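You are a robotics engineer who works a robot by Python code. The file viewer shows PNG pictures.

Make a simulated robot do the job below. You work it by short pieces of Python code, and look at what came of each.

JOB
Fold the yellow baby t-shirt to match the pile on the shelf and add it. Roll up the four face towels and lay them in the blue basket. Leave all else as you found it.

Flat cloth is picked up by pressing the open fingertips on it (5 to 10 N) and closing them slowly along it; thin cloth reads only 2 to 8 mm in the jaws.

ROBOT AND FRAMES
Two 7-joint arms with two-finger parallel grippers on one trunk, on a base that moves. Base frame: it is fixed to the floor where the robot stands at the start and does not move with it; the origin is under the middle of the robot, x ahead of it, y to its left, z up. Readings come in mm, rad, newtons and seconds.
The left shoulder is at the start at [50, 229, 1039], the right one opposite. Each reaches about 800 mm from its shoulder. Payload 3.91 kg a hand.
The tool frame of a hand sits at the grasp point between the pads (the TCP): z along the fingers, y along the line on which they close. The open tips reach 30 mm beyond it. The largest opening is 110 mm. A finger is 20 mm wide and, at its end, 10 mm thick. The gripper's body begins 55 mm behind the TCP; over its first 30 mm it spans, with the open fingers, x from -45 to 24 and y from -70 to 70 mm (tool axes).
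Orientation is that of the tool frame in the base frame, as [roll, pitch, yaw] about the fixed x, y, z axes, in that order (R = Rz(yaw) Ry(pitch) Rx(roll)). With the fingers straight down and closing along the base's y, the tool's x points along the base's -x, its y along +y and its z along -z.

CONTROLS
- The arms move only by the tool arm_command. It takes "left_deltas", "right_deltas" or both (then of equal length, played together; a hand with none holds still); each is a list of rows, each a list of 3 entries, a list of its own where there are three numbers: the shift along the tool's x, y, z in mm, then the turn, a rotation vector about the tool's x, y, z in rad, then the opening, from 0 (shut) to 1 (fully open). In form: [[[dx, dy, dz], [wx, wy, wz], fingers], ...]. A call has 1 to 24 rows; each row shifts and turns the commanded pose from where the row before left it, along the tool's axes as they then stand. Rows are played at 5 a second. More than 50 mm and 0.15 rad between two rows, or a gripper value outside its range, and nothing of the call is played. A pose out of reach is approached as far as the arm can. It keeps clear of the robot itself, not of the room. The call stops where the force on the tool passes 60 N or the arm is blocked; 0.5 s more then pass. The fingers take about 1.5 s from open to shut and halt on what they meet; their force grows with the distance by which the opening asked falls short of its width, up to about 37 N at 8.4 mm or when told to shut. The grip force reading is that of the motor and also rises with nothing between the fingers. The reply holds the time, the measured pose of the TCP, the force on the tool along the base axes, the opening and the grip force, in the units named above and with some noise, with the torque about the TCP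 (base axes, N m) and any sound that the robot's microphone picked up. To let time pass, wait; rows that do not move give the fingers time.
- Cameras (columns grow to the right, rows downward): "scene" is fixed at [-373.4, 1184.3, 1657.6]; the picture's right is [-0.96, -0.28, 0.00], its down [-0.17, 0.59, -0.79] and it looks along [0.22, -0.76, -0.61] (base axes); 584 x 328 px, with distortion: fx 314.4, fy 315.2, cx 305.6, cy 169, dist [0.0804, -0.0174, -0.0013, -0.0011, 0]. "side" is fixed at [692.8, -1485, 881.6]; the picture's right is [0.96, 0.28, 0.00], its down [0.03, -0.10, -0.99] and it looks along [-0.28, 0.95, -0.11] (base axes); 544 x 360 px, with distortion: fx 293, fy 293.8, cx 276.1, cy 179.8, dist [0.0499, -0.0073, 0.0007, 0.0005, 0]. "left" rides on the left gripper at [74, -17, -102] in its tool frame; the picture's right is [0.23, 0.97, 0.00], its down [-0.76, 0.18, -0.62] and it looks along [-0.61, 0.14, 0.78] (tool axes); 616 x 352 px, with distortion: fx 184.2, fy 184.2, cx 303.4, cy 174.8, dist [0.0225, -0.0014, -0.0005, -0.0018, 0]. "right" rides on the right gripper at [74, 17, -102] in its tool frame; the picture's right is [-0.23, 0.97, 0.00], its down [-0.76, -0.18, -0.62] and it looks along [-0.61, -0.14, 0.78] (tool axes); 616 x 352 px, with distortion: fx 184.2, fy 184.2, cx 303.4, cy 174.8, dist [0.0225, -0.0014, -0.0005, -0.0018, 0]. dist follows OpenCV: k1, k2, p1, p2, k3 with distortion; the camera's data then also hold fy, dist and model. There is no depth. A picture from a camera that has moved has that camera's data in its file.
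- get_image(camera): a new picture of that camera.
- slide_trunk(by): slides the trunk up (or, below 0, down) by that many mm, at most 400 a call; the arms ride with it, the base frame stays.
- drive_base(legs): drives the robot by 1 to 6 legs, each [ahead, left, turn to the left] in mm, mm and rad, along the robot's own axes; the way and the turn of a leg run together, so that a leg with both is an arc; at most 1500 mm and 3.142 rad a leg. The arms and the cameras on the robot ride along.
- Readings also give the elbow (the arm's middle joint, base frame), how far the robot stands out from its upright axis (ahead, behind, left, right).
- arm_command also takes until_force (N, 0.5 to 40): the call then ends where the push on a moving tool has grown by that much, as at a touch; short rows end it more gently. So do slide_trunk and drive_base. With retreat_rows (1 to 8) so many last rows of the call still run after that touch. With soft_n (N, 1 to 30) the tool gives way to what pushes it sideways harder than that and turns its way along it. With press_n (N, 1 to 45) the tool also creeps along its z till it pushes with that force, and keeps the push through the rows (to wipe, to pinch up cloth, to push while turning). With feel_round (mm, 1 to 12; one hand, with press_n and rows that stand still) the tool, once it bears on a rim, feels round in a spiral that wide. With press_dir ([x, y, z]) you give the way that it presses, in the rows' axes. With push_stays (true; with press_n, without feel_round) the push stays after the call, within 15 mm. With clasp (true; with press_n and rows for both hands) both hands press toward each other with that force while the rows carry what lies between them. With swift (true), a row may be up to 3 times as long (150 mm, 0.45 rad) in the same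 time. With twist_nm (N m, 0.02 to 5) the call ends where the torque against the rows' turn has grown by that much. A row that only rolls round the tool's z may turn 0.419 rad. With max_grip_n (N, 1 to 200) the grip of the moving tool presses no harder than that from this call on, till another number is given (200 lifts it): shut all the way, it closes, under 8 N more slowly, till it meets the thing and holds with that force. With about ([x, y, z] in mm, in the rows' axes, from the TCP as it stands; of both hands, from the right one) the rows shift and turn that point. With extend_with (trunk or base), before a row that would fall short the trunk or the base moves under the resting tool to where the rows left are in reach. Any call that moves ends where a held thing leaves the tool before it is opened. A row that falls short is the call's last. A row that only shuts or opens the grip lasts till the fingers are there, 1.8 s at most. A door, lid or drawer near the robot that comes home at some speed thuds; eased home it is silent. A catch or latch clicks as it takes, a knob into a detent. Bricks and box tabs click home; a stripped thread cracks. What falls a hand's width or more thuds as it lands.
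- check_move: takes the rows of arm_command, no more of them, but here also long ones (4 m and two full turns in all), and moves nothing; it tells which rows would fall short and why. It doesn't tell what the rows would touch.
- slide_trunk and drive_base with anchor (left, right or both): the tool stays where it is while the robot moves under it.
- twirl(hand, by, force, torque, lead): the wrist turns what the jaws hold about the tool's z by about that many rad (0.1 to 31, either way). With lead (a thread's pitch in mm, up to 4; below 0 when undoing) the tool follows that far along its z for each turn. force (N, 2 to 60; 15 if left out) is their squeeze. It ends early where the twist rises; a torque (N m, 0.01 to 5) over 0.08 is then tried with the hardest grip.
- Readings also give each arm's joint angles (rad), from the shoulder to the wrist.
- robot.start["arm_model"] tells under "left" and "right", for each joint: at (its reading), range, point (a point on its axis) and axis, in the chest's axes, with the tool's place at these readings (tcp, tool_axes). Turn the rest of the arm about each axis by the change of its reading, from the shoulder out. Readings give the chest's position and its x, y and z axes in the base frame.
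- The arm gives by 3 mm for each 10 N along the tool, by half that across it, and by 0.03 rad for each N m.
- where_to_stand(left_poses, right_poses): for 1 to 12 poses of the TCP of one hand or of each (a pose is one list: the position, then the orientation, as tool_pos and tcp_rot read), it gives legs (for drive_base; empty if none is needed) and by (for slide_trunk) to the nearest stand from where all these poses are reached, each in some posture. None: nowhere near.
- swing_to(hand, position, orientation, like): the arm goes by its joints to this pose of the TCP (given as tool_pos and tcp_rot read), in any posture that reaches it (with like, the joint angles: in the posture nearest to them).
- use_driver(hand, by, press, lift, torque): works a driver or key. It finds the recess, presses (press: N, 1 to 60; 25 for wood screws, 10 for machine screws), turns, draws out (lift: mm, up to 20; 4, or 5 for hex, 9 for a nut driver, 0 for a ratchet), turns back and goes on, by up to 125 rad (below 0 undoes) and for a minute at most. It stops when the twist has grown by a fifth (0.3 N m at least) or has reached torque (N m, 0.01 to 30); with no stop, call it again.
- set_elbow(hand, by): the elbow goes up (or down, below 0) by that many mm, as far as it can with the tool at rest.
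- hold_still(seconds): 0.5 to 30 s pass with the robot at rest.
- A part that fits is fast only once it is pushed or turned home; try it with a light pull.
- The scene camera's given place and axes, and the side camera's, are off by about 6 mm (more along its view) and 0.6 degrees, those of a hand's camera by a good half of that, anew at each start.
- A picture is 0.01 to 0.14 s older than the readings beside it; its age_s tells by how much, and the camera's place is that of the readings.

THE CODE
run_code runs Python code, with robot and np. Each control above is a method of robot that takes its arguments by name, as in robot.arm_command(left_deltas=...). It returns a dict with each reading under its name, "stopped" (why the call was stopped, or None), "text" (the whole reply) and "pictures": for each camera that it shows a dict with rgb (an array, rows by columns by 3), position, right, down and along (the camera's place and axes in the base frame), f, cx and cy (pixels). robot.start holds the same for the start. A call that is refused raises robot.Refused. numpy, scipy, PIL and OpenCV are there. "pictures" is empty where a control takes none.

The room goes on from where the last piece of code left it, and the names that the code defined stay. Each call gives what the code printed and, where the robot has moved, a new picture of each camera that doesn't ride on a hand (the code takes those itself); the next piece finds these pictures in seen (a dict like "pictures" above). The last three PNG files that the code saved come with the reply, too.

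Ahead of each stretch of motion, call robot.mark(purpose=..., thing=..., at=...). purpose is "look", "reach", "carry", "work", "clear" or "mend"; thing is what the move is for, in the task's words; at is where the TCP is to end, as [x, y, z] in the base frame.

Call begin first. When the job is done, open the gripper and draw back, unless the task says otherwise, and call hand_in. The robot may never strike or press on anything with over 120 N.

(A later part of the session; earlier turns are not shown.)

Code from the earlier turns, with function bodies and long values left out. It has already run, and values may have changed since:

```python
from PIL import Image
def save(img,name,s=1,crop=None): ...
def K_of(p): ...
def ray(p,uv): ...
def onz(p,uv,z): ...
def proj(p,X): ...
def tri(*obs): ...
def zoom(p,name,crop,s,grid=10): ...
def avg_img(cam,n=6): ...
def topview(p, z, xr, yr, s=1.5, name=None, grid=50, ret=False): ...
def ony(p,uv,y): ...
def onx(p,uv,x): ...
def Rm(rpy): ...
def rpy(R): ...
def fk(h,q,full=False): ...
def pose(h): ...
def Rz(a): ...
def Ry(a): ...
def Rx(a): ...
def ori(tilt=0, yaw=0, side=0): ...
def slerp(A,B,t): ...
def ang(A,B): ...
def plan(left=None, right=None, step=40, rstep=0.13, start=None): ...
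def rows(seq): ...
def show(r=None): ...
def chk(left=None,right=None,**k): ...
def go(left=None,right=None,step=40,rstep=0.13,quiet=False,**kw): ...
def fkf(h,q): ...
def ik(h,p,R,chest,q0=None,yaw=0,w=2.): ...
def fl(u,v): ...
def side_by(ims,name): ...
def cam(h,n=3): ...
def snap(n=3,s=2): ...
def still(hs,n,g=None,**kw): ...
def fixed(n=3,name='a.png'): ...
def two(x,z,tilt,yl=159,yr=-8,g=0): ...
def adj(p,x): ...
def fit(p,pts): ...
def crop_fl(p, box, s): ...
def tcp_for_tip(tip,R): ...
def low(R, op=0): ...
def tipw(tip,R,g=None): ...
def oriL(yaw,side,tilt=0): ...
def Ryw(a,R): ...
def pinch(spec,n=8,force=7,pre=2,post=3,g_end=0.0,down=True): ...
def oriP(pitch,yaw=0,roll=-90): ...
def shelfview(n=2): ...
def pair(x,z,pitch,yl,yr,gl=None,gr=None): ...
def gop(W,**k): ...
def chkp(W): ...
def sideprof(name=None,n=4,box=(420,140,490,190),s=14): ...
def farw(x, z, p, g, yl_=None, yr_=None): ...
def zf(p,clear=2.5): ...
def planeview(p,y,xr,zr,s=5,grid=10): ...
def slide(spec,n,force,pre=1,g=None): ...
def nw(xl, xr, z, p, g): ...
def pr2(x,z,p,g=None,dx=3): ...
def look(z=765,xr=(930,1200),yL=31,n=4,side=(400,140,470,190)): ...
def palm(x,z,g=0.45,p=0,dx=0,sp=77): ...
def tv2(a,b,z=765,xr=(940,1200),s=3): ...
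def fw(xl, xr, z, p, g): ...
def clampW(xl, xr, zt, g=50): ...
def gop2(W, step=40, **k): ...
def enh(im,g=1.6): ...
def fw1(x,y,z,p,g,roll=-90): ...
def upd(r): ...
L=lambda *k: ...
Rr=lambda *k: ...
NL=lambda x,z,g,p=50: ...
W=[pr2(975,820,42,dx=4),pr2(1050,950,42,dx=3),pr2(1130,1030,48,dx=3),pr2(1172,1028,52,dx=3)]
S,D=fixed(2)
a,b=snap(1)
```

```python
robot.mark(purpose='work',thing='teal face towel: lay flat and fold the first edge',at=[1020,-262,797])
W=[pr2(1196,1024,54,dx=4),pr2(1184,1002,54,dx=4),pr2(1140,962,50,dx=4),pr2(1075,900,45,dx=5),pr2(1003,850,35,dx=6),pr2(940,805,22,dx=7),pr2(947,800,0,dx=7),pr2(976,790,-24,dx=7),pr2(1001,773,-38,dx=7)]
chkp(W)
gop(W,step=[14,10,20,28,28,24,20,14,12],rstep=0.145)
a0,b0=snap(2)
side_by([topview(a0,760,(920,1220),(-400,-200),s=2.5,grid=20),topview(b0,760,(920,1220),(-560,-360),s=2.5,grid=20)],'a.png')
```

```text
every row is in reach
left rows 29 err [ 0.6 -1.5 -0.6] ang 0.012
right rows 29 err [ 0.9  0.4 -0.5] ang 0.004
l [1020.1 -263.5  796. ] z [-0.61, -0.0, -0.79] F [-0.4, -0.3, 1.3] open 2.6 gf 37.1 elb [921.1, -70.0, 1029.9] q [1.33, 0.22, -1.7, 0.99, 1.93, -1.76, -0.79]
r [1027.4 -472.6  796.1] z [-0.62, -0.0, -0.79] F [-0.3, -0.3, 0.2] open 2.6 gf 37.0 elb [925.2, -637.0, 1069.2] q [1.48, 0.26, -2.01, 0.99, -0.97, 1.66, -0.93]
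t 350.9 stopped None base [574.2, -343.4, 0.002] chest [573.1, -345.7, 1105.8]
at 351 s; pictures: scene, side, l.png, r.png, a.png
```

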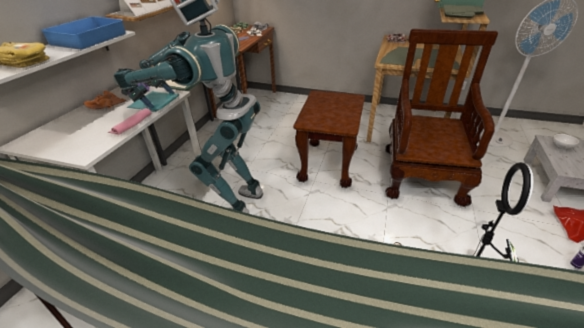

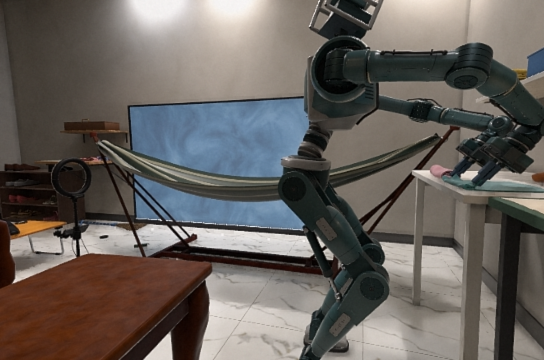

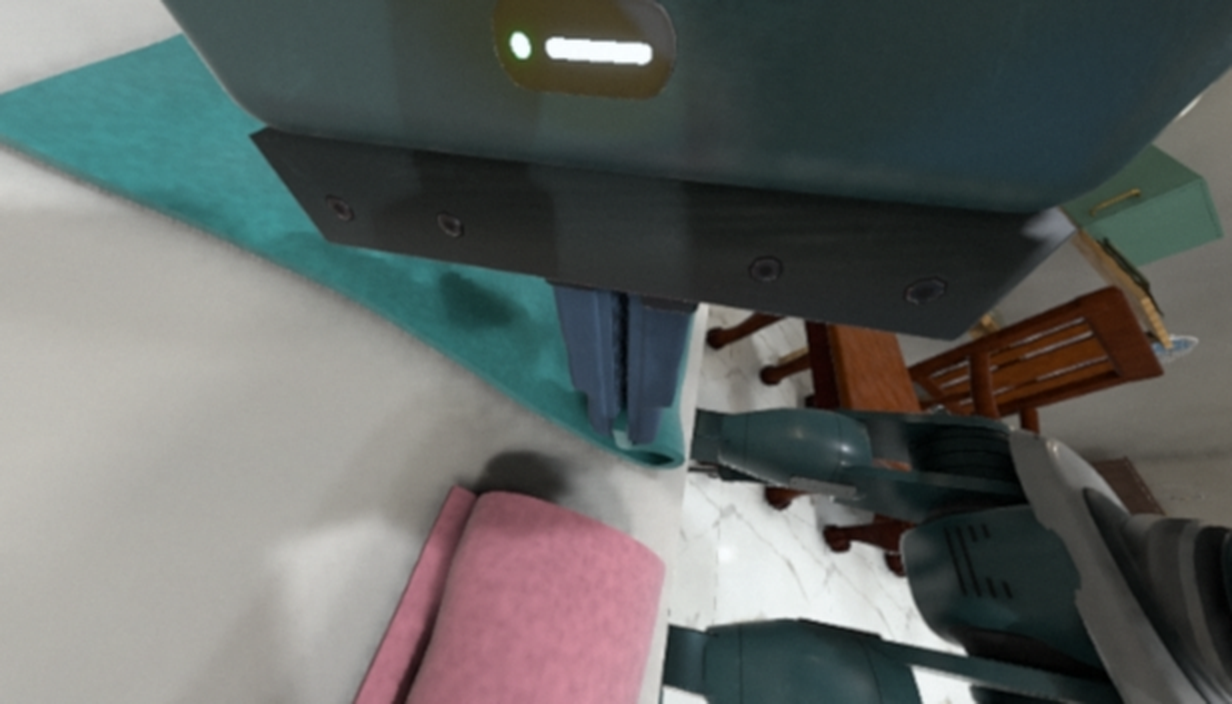

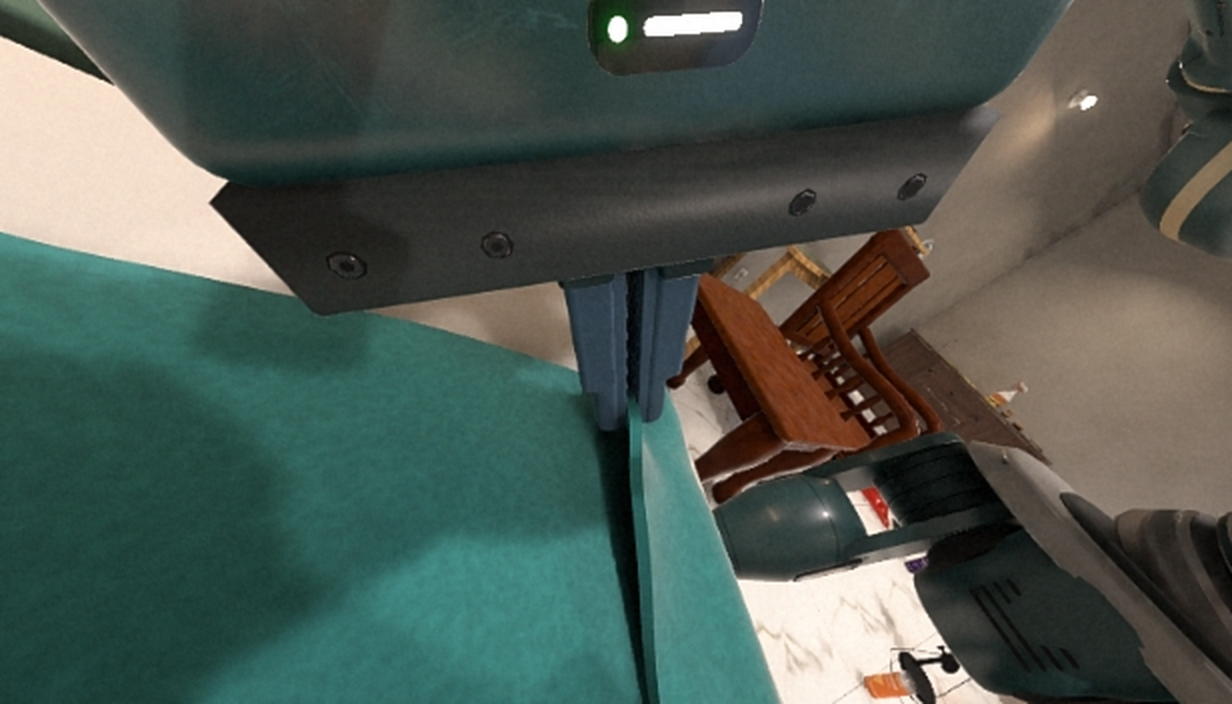

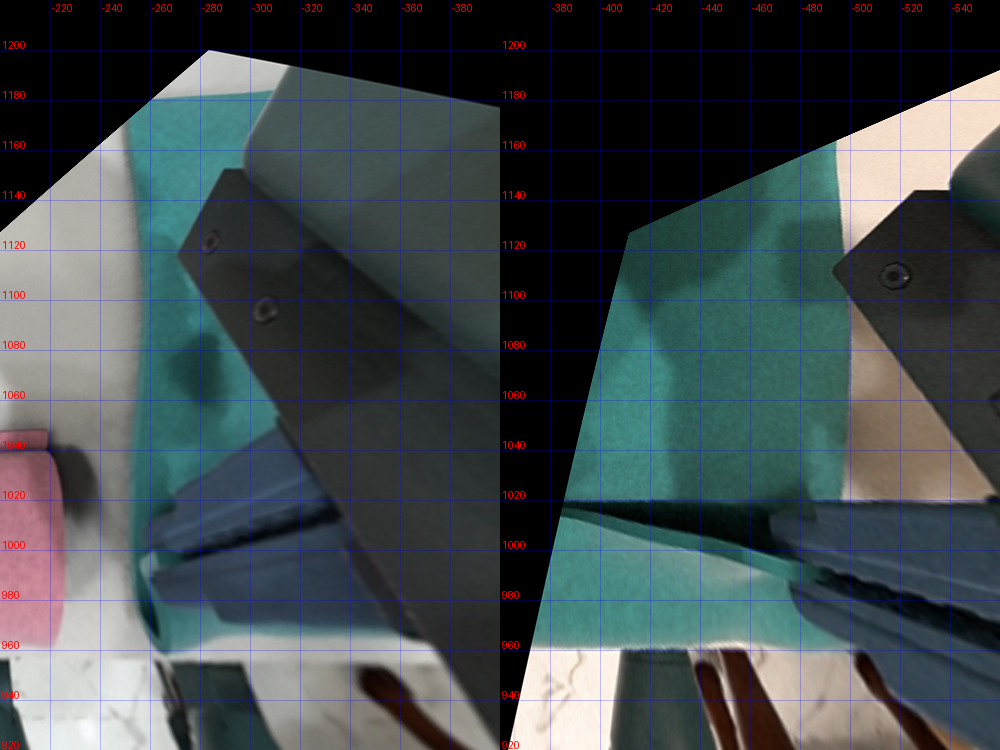

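```python
gop([pr2(1004,776,-38,0.14,dx=7),pr2(1018,786,-28,0.25,dx=7)],step=[4,8],rstep=0.145,quiet=True)
yl,yr=-291,-459
gop([fw(1012,1018,803,-4,46)],step=20,rstep=0.145)
a,b=snap(2)
side_by([topview(a,764,(920,1220),(-420,-220),s=3,grid=20),topview(b,764,(920,1220),(-540,-340),s=3,grid=20)],'a.png')
side_by([crop_fl(a,(460,380,780,640),5),sideprof(box=(420,150,490,200),s=12)],'b.png')
```

```text
left rows 3 err [ 0.1  0.  -0.1] ang 0.006
right rows 3 err [ 0.9  0.2 -0.7] ang 0.006
l [ 991.2 -291.   834.4] z [-0.07, -0.0, -1.0] F [-0.4, 0.3, 0.8] open 45.8 gf 0.1 elb [914.0, -9.0, 1083.1] q [1.5, 0.42, -1.74, 1.73, 1.54, -1.39, -0.26]
r [ 998.  -458.8  833.8] z [-0.06, 0.0, -1.0] F [0.0, -0.1, -0.3] open 45.5 gf 0.1 elb [901.0, -704.0, 1158.1] q [1.79, 0.48, -2.12, 1.79, -1.4, 1.12, -0.37]
t 353.6 stopped None base [574.2, -343.4, 0.002] chest [573.3, -345.3, 1108.0]
at 354 s; pictures: scene, side, r.png, a.png, b.png
```

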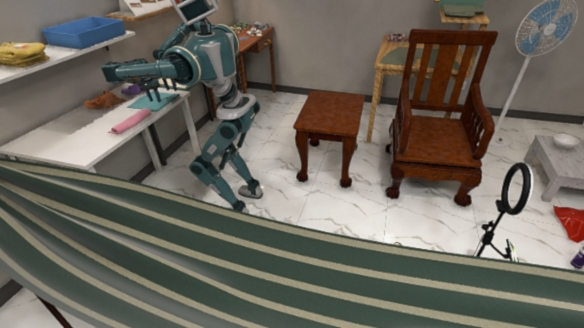

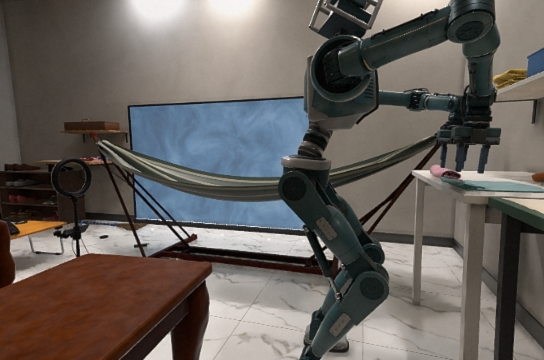

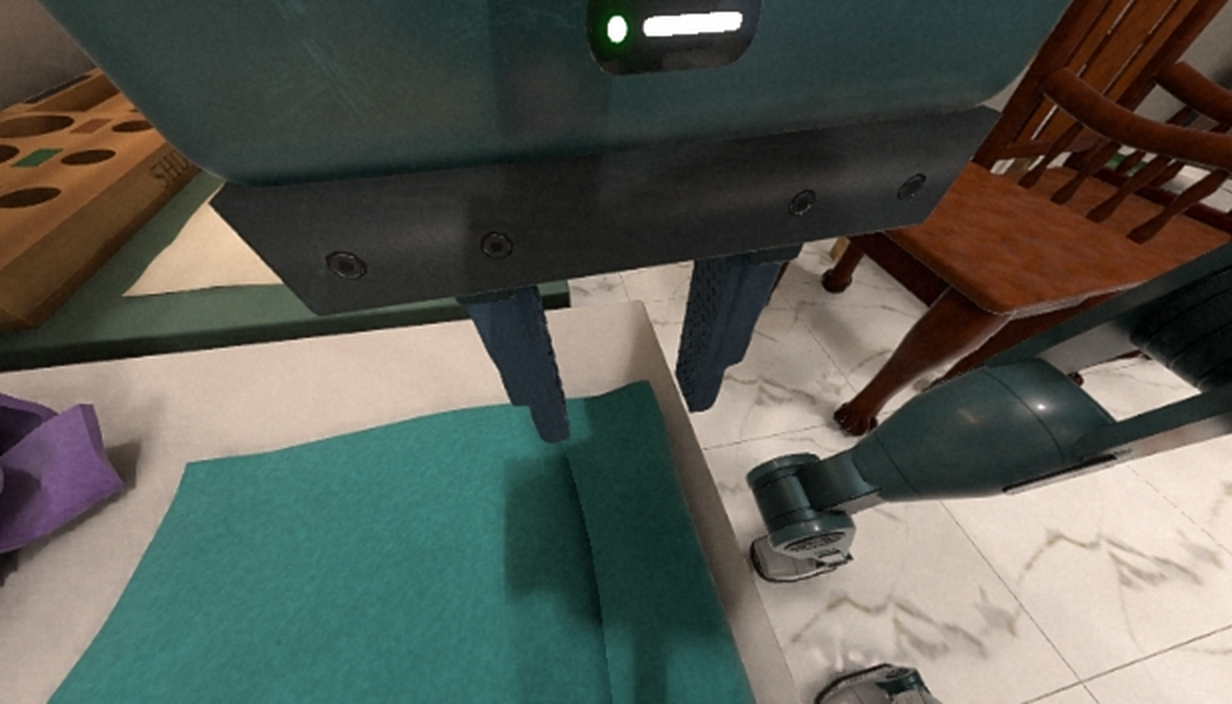

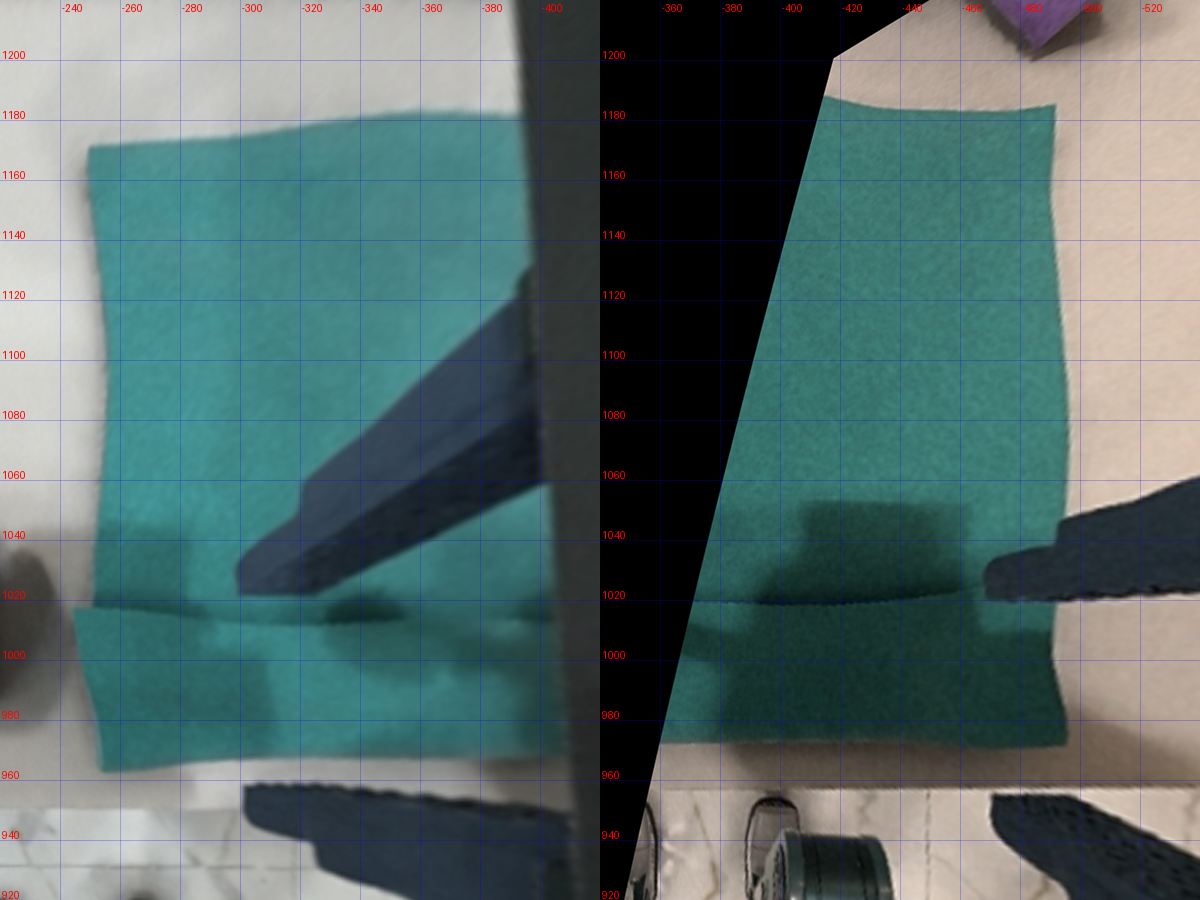

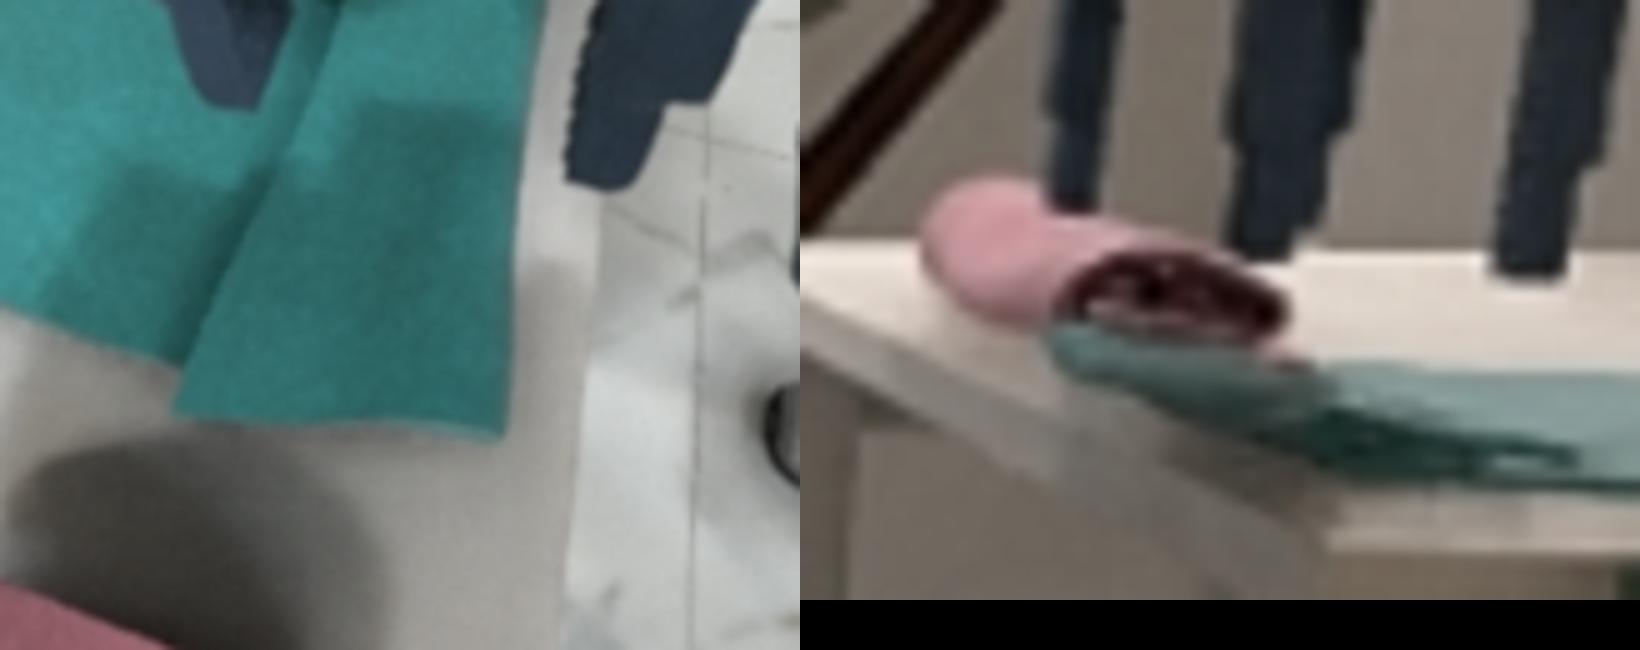

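```python
robot.mark(purpose='work',thing='teal face towel: roll up',at=[940,-291,795])
gop([fw(1007,1016,776,-4,46),fw(1007,1016,762.5,-3,46),fw(966,974,763,-3,46)],step=[20,7,8])
a,b=snap(2)
side_by([topview(a,762,(900,1200),(-420,-220),s=3,grid=20),topview(b,762,(900,1200),(-540,-340),s=3,grid=20)],'a.png')
side_by([crop_fl(a,(460,330,780,590),5),sideprof(box=(420,150,490,200),s=12)],'b.png')
```

```text
left rows 10 err [ 0.1  0.  -0.3] ang 0.008
right rows 10 err [-1.1 -1.   0.7] ang 0.006
l [ 944.7 -291.   793.9] z [-0.05, 0.01, -1.0] F [0.0, 0.1, 1.5] open 45.8 gf 0.1 elb [911.0, -5.9, 1062.9] q [1.44, 0.43, -1.83, 1.88, 1.41, -1.33, -0.09]
r [ 951.5 -460.   794.9] z [-0.06, 0.0, -1.0] F [0.0, 0.2, 0.1] open 45.5 gf 0.3 elb [900.9, -708.0, 1144.0] q [1.75, 0.5, -2.2, 1.94, -1.54, 1.02, -0.2]
t 356.0 stopped None base [574.2, -343.4, 0.002] chest [573.2, -345.6, 1104.6]
at 356 s; pictures: scene, side, r.png, a.png, b.png
```

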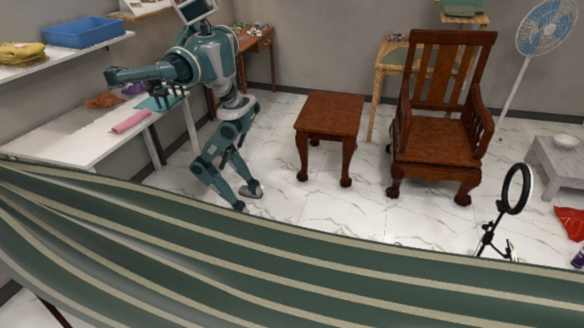

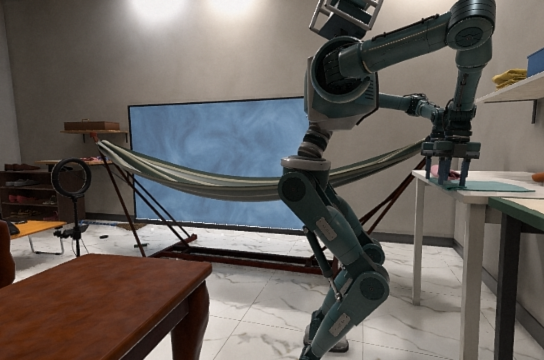

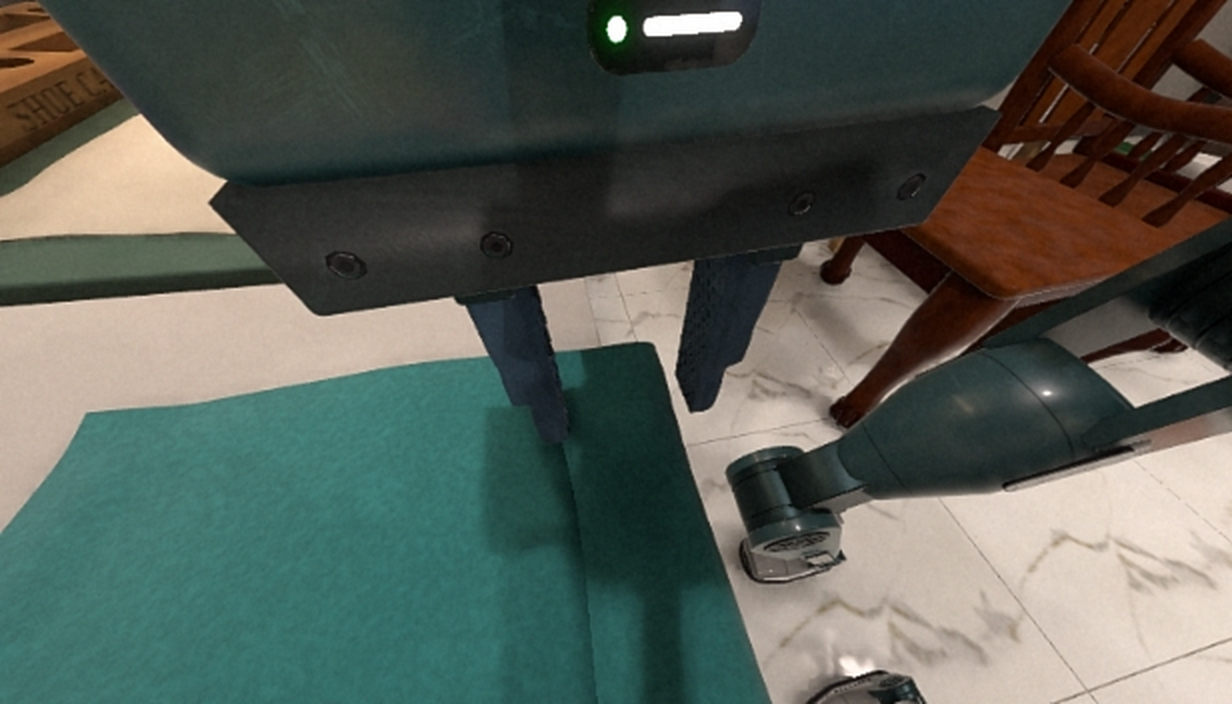

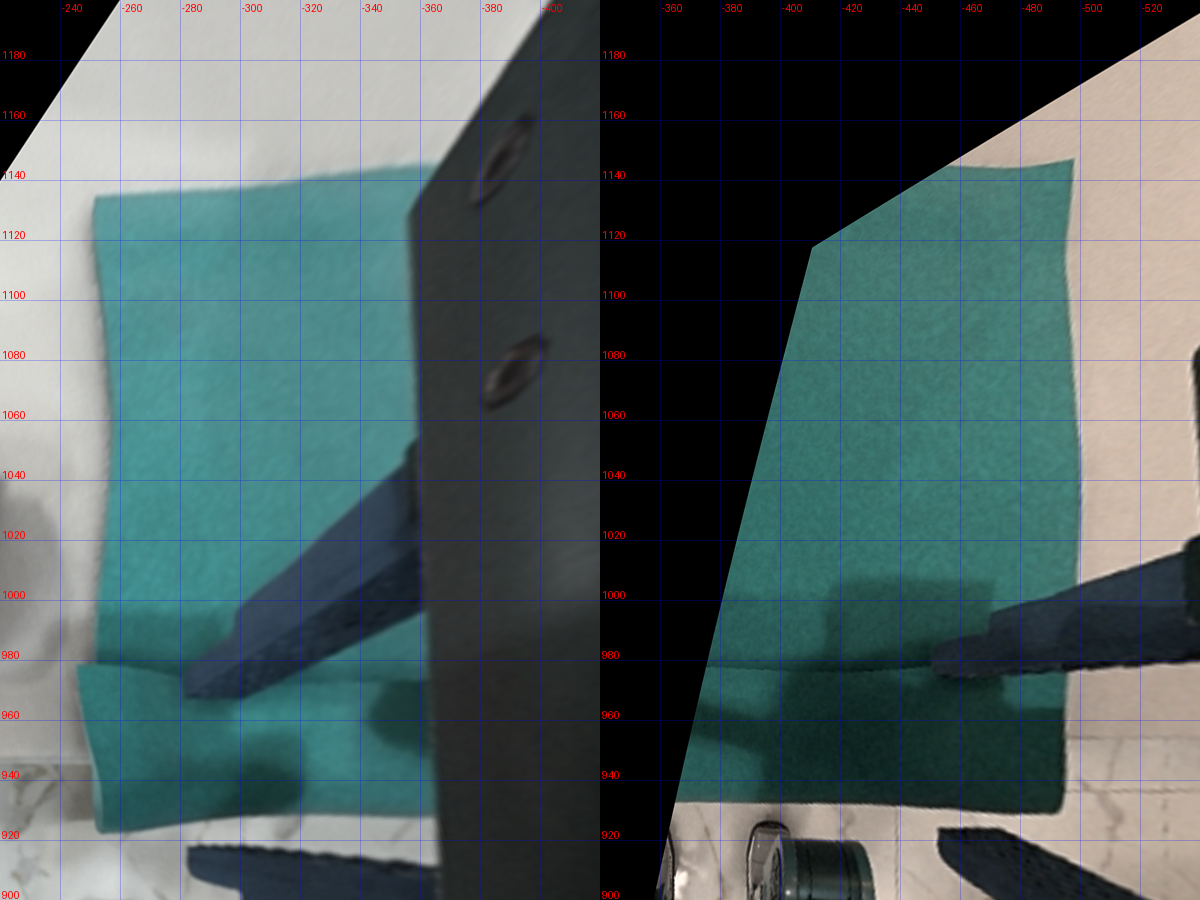

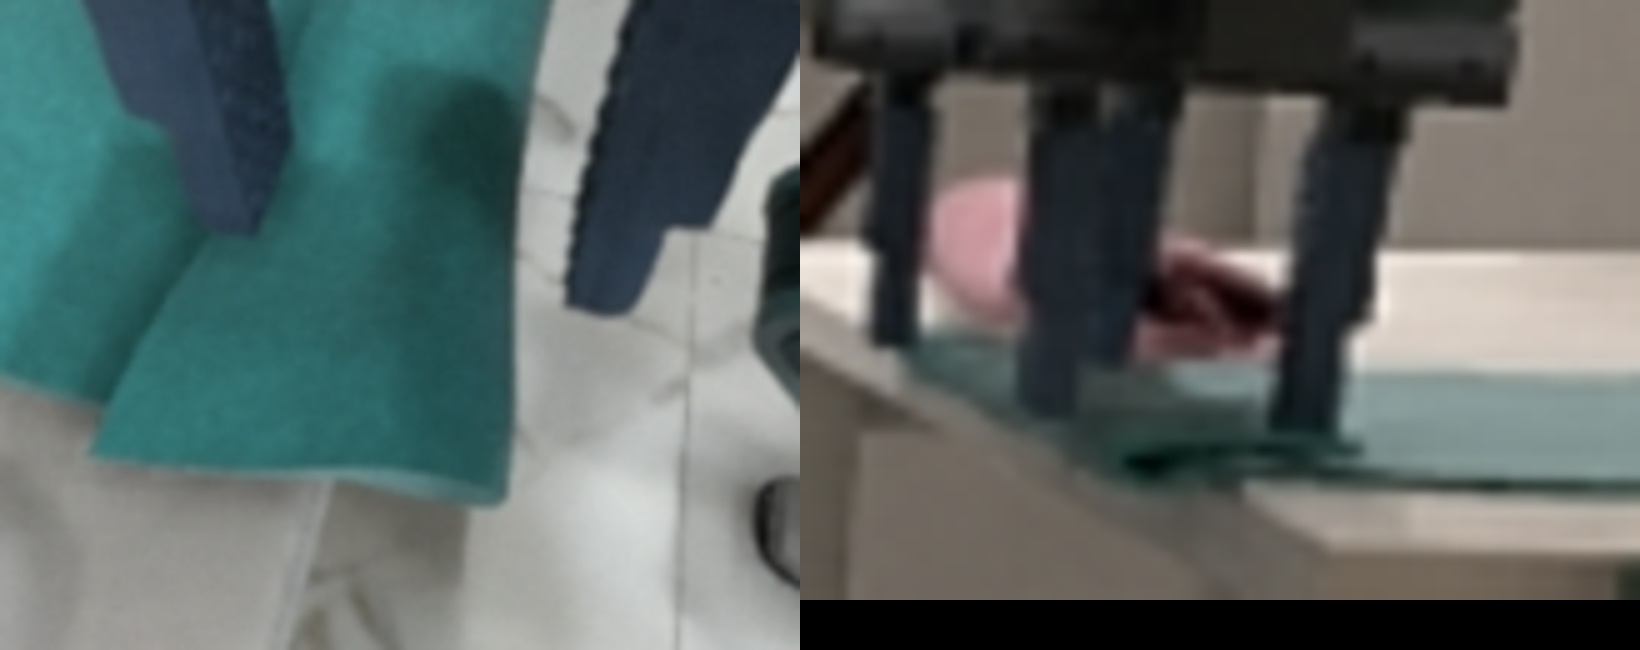

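```python
W=[fw(975,982,770,2,56),fw(983,987,768,5,62),fw(982,986,760.2,6,62),fw(974,979,760.2,4,40),fw(966,972,760.2,0,22),fw(961,968,760.4,0,8),fw(960,967,760.6,0,0)]
gop(W,step=[12,12,8,6,5,4,4],rstep=0.145)
r=still(['left','right'],1);show()
a,b=snap(2)
side_by([topview(a,762,(900,1200),(-420,-220),s=3,grid=20),topview(b,762,(900,1200),(-540,-340),s=3,grid=20)],'a.png')
side_by([crop_fl(a,(460,330,780,590),5),sideprof(box=(420,150,490,200),s=12)],'b.png')
```

```text
left rows 8 err [ 0.  -0.3  0.8] ang 0.005
right rows 8 err [0.6 0.5 0.3] ang 0.003
l [ 957.  -291.3  791.4] z [-0.0, -0.0, -1.0] F [-0.4, -0.3, 1.6] open 10.1 gf 35.0 elb [910.0, -5.9, 1062.9] q [1.44, 0.43, -1.83, 1.86, 1.37, -1.31, -0.1]
r [ 964.6 -458.5  790.9] z [-0.0, 0.0, -1.0] F [-0.7, 0.1, 1.5] open 4.6 gf 37.1 elb [900.9, -710.0, 1133.1] q [1.71, 0.5, -2.16, 1.92, -1.64, 1.04, -0.17]
t 358.7 stopped None base [574.2, -343.4, 0.002] chest [573.2, -345.6, 1106.4]
l [ 957.  -291.3  791.4] z [-0.0, -0.0, -1.0] F [-0.6, -0.3, 2.1] open 10.1 gf 34.8 elb [910.0, -5.9, 1062.9] q [1.44, 0.43, -1.83, 1.86, 1.37, -1.31, -0.1]
r [ 964.5 -458.5  790.9] z [-0.0, 0.0, -1.0] F [-0.8, 0.2, 1.5] open 4.6 gf 36.9 elb [900.9, -710.0, 1133.1] q [1.71, 0.5, -2.16, 1.92, -1.64, 1.04, -0.17]
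t 359.0 stopped None base [574.2, -343.4, 0.002] chest [573.2, -345.6, 1106.4]
at 359 s; pictures: scene, side, r.png, a.png, b.png
```

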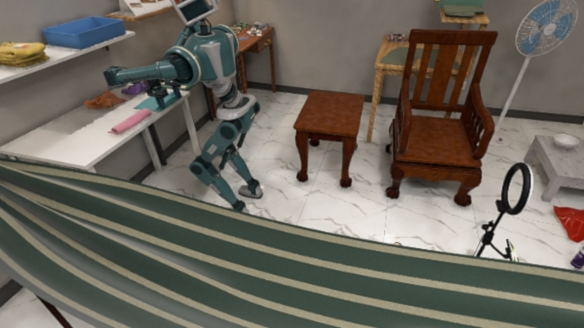

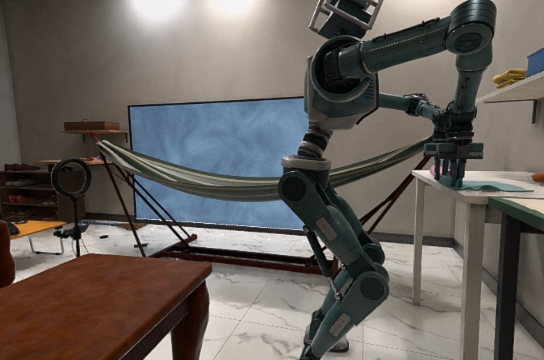

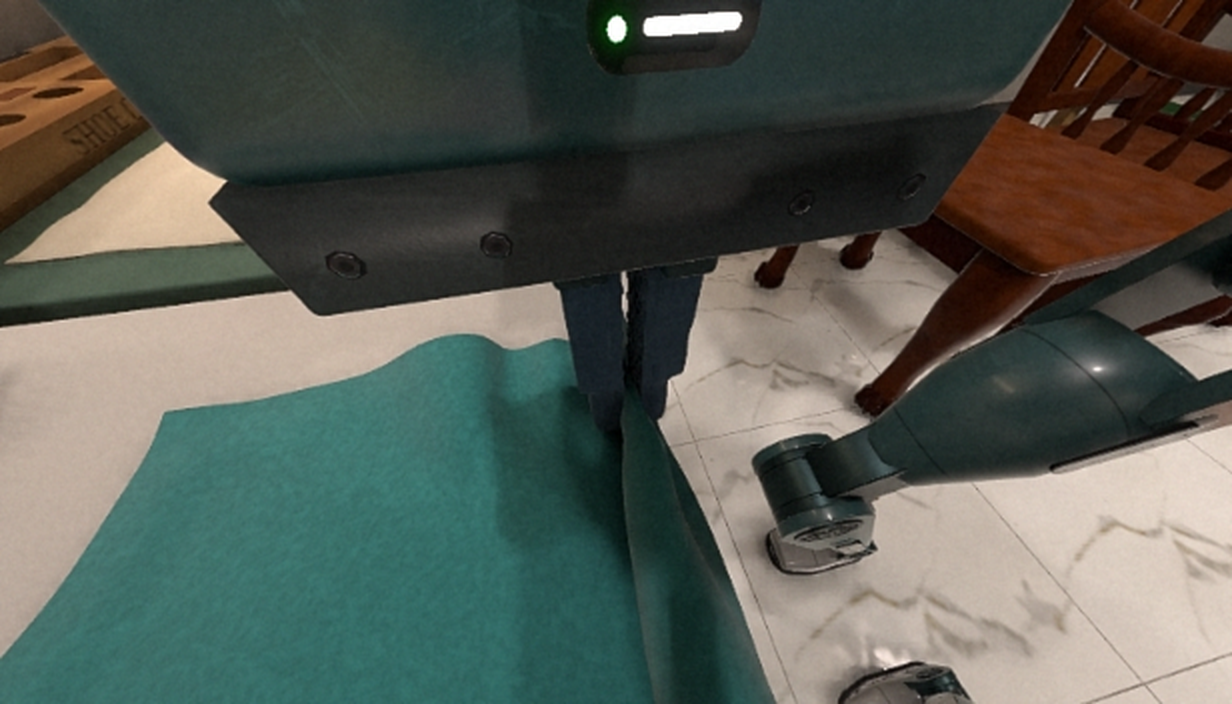

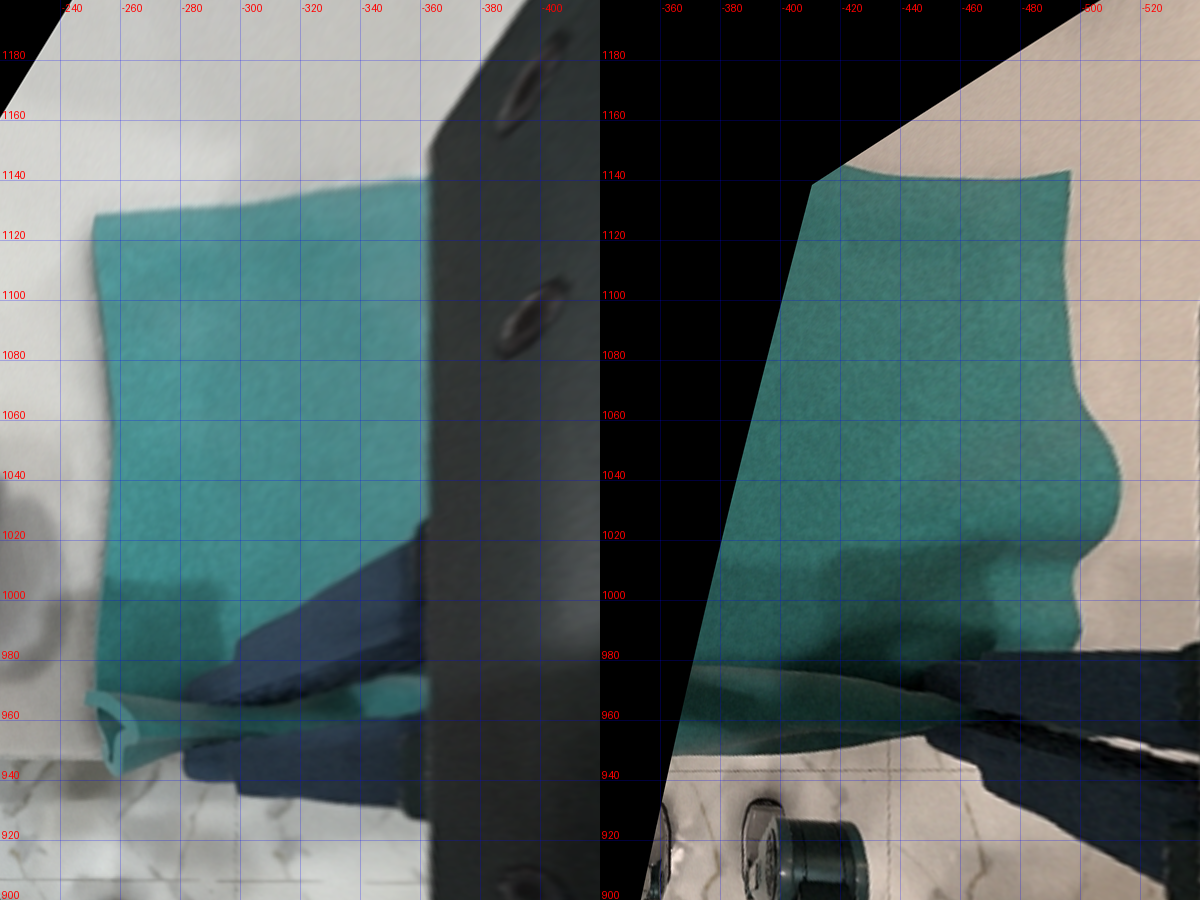

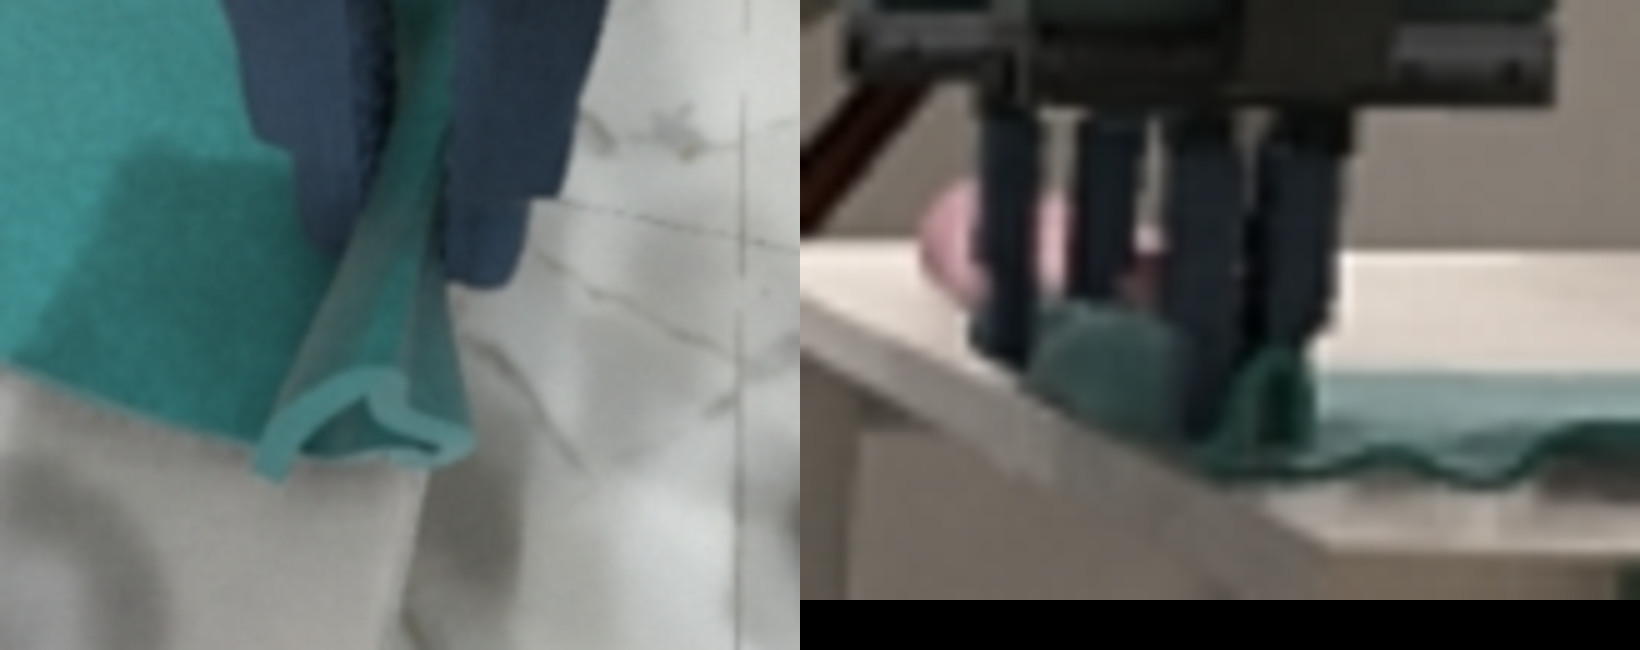

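```python
gop([pr2(962,766,-22,dx=7),pr2(968,772,-48,dx=7)],rstep=0.145,quiet=True)
a0,b0=cam('left',1),cam('right',1);s0=sideprof(box=(420,150,490,200),s=12,n=1)
gop([fw(977,984,770,-42,17),fw(990,997,770,-32,26),fw(1003,1010,773,-22,36),fw(995,1002,796,-4,44)],step=[5,7,8,20],rstep=0.145)
a,b=snap(2)
side_by([topview(a,765,(900,1200),(-420,-220),s=3,grid=20),topview(b,765,(900,1200),(-540,-340),s=3,grid=20)],'a.png')
side_by([crop_fl(a0,(460,330,780,590),5),s0],'b.png')
side_by([crop_fl(a,(460,380,780,640),5),sideprof(box=(420,150,490,200),s=12)],'c.png')
```

```text
left rows 9 err [0.2 0.1 0.3] ang 0.004
right rows 9 err [-0.1 -0.1 -0.3] ang 0.006
l [ 975.3 -290.9  827.8] z [-0.07, -0.0, -1.0] F [-0.4, 0.1, 0.6] open 44.2 gf 0.0 elb [913.1, -6.9, 1082.9] q [1.51, 0.42, -1.78, 1.78, 1.53, -1.37, -0.2]
r [ 982.  -459.1  827.2] z [-0.07, -0.0, -1.0] F [-0.3, 0.1, 0.1] open 44.7 gf 0.1 elb [899.1, -707.9, 1152.9] q [1.78, 0.5, -2.12, 1.85, -1.44, 1.12, -0.32]
t 363.2 stopped None base [574.3, -343.4, 0.002] chest [573.3, -345.4, 1105.9]
at 363 s; pictures: scene, side, a.png, b.png, c.png
```

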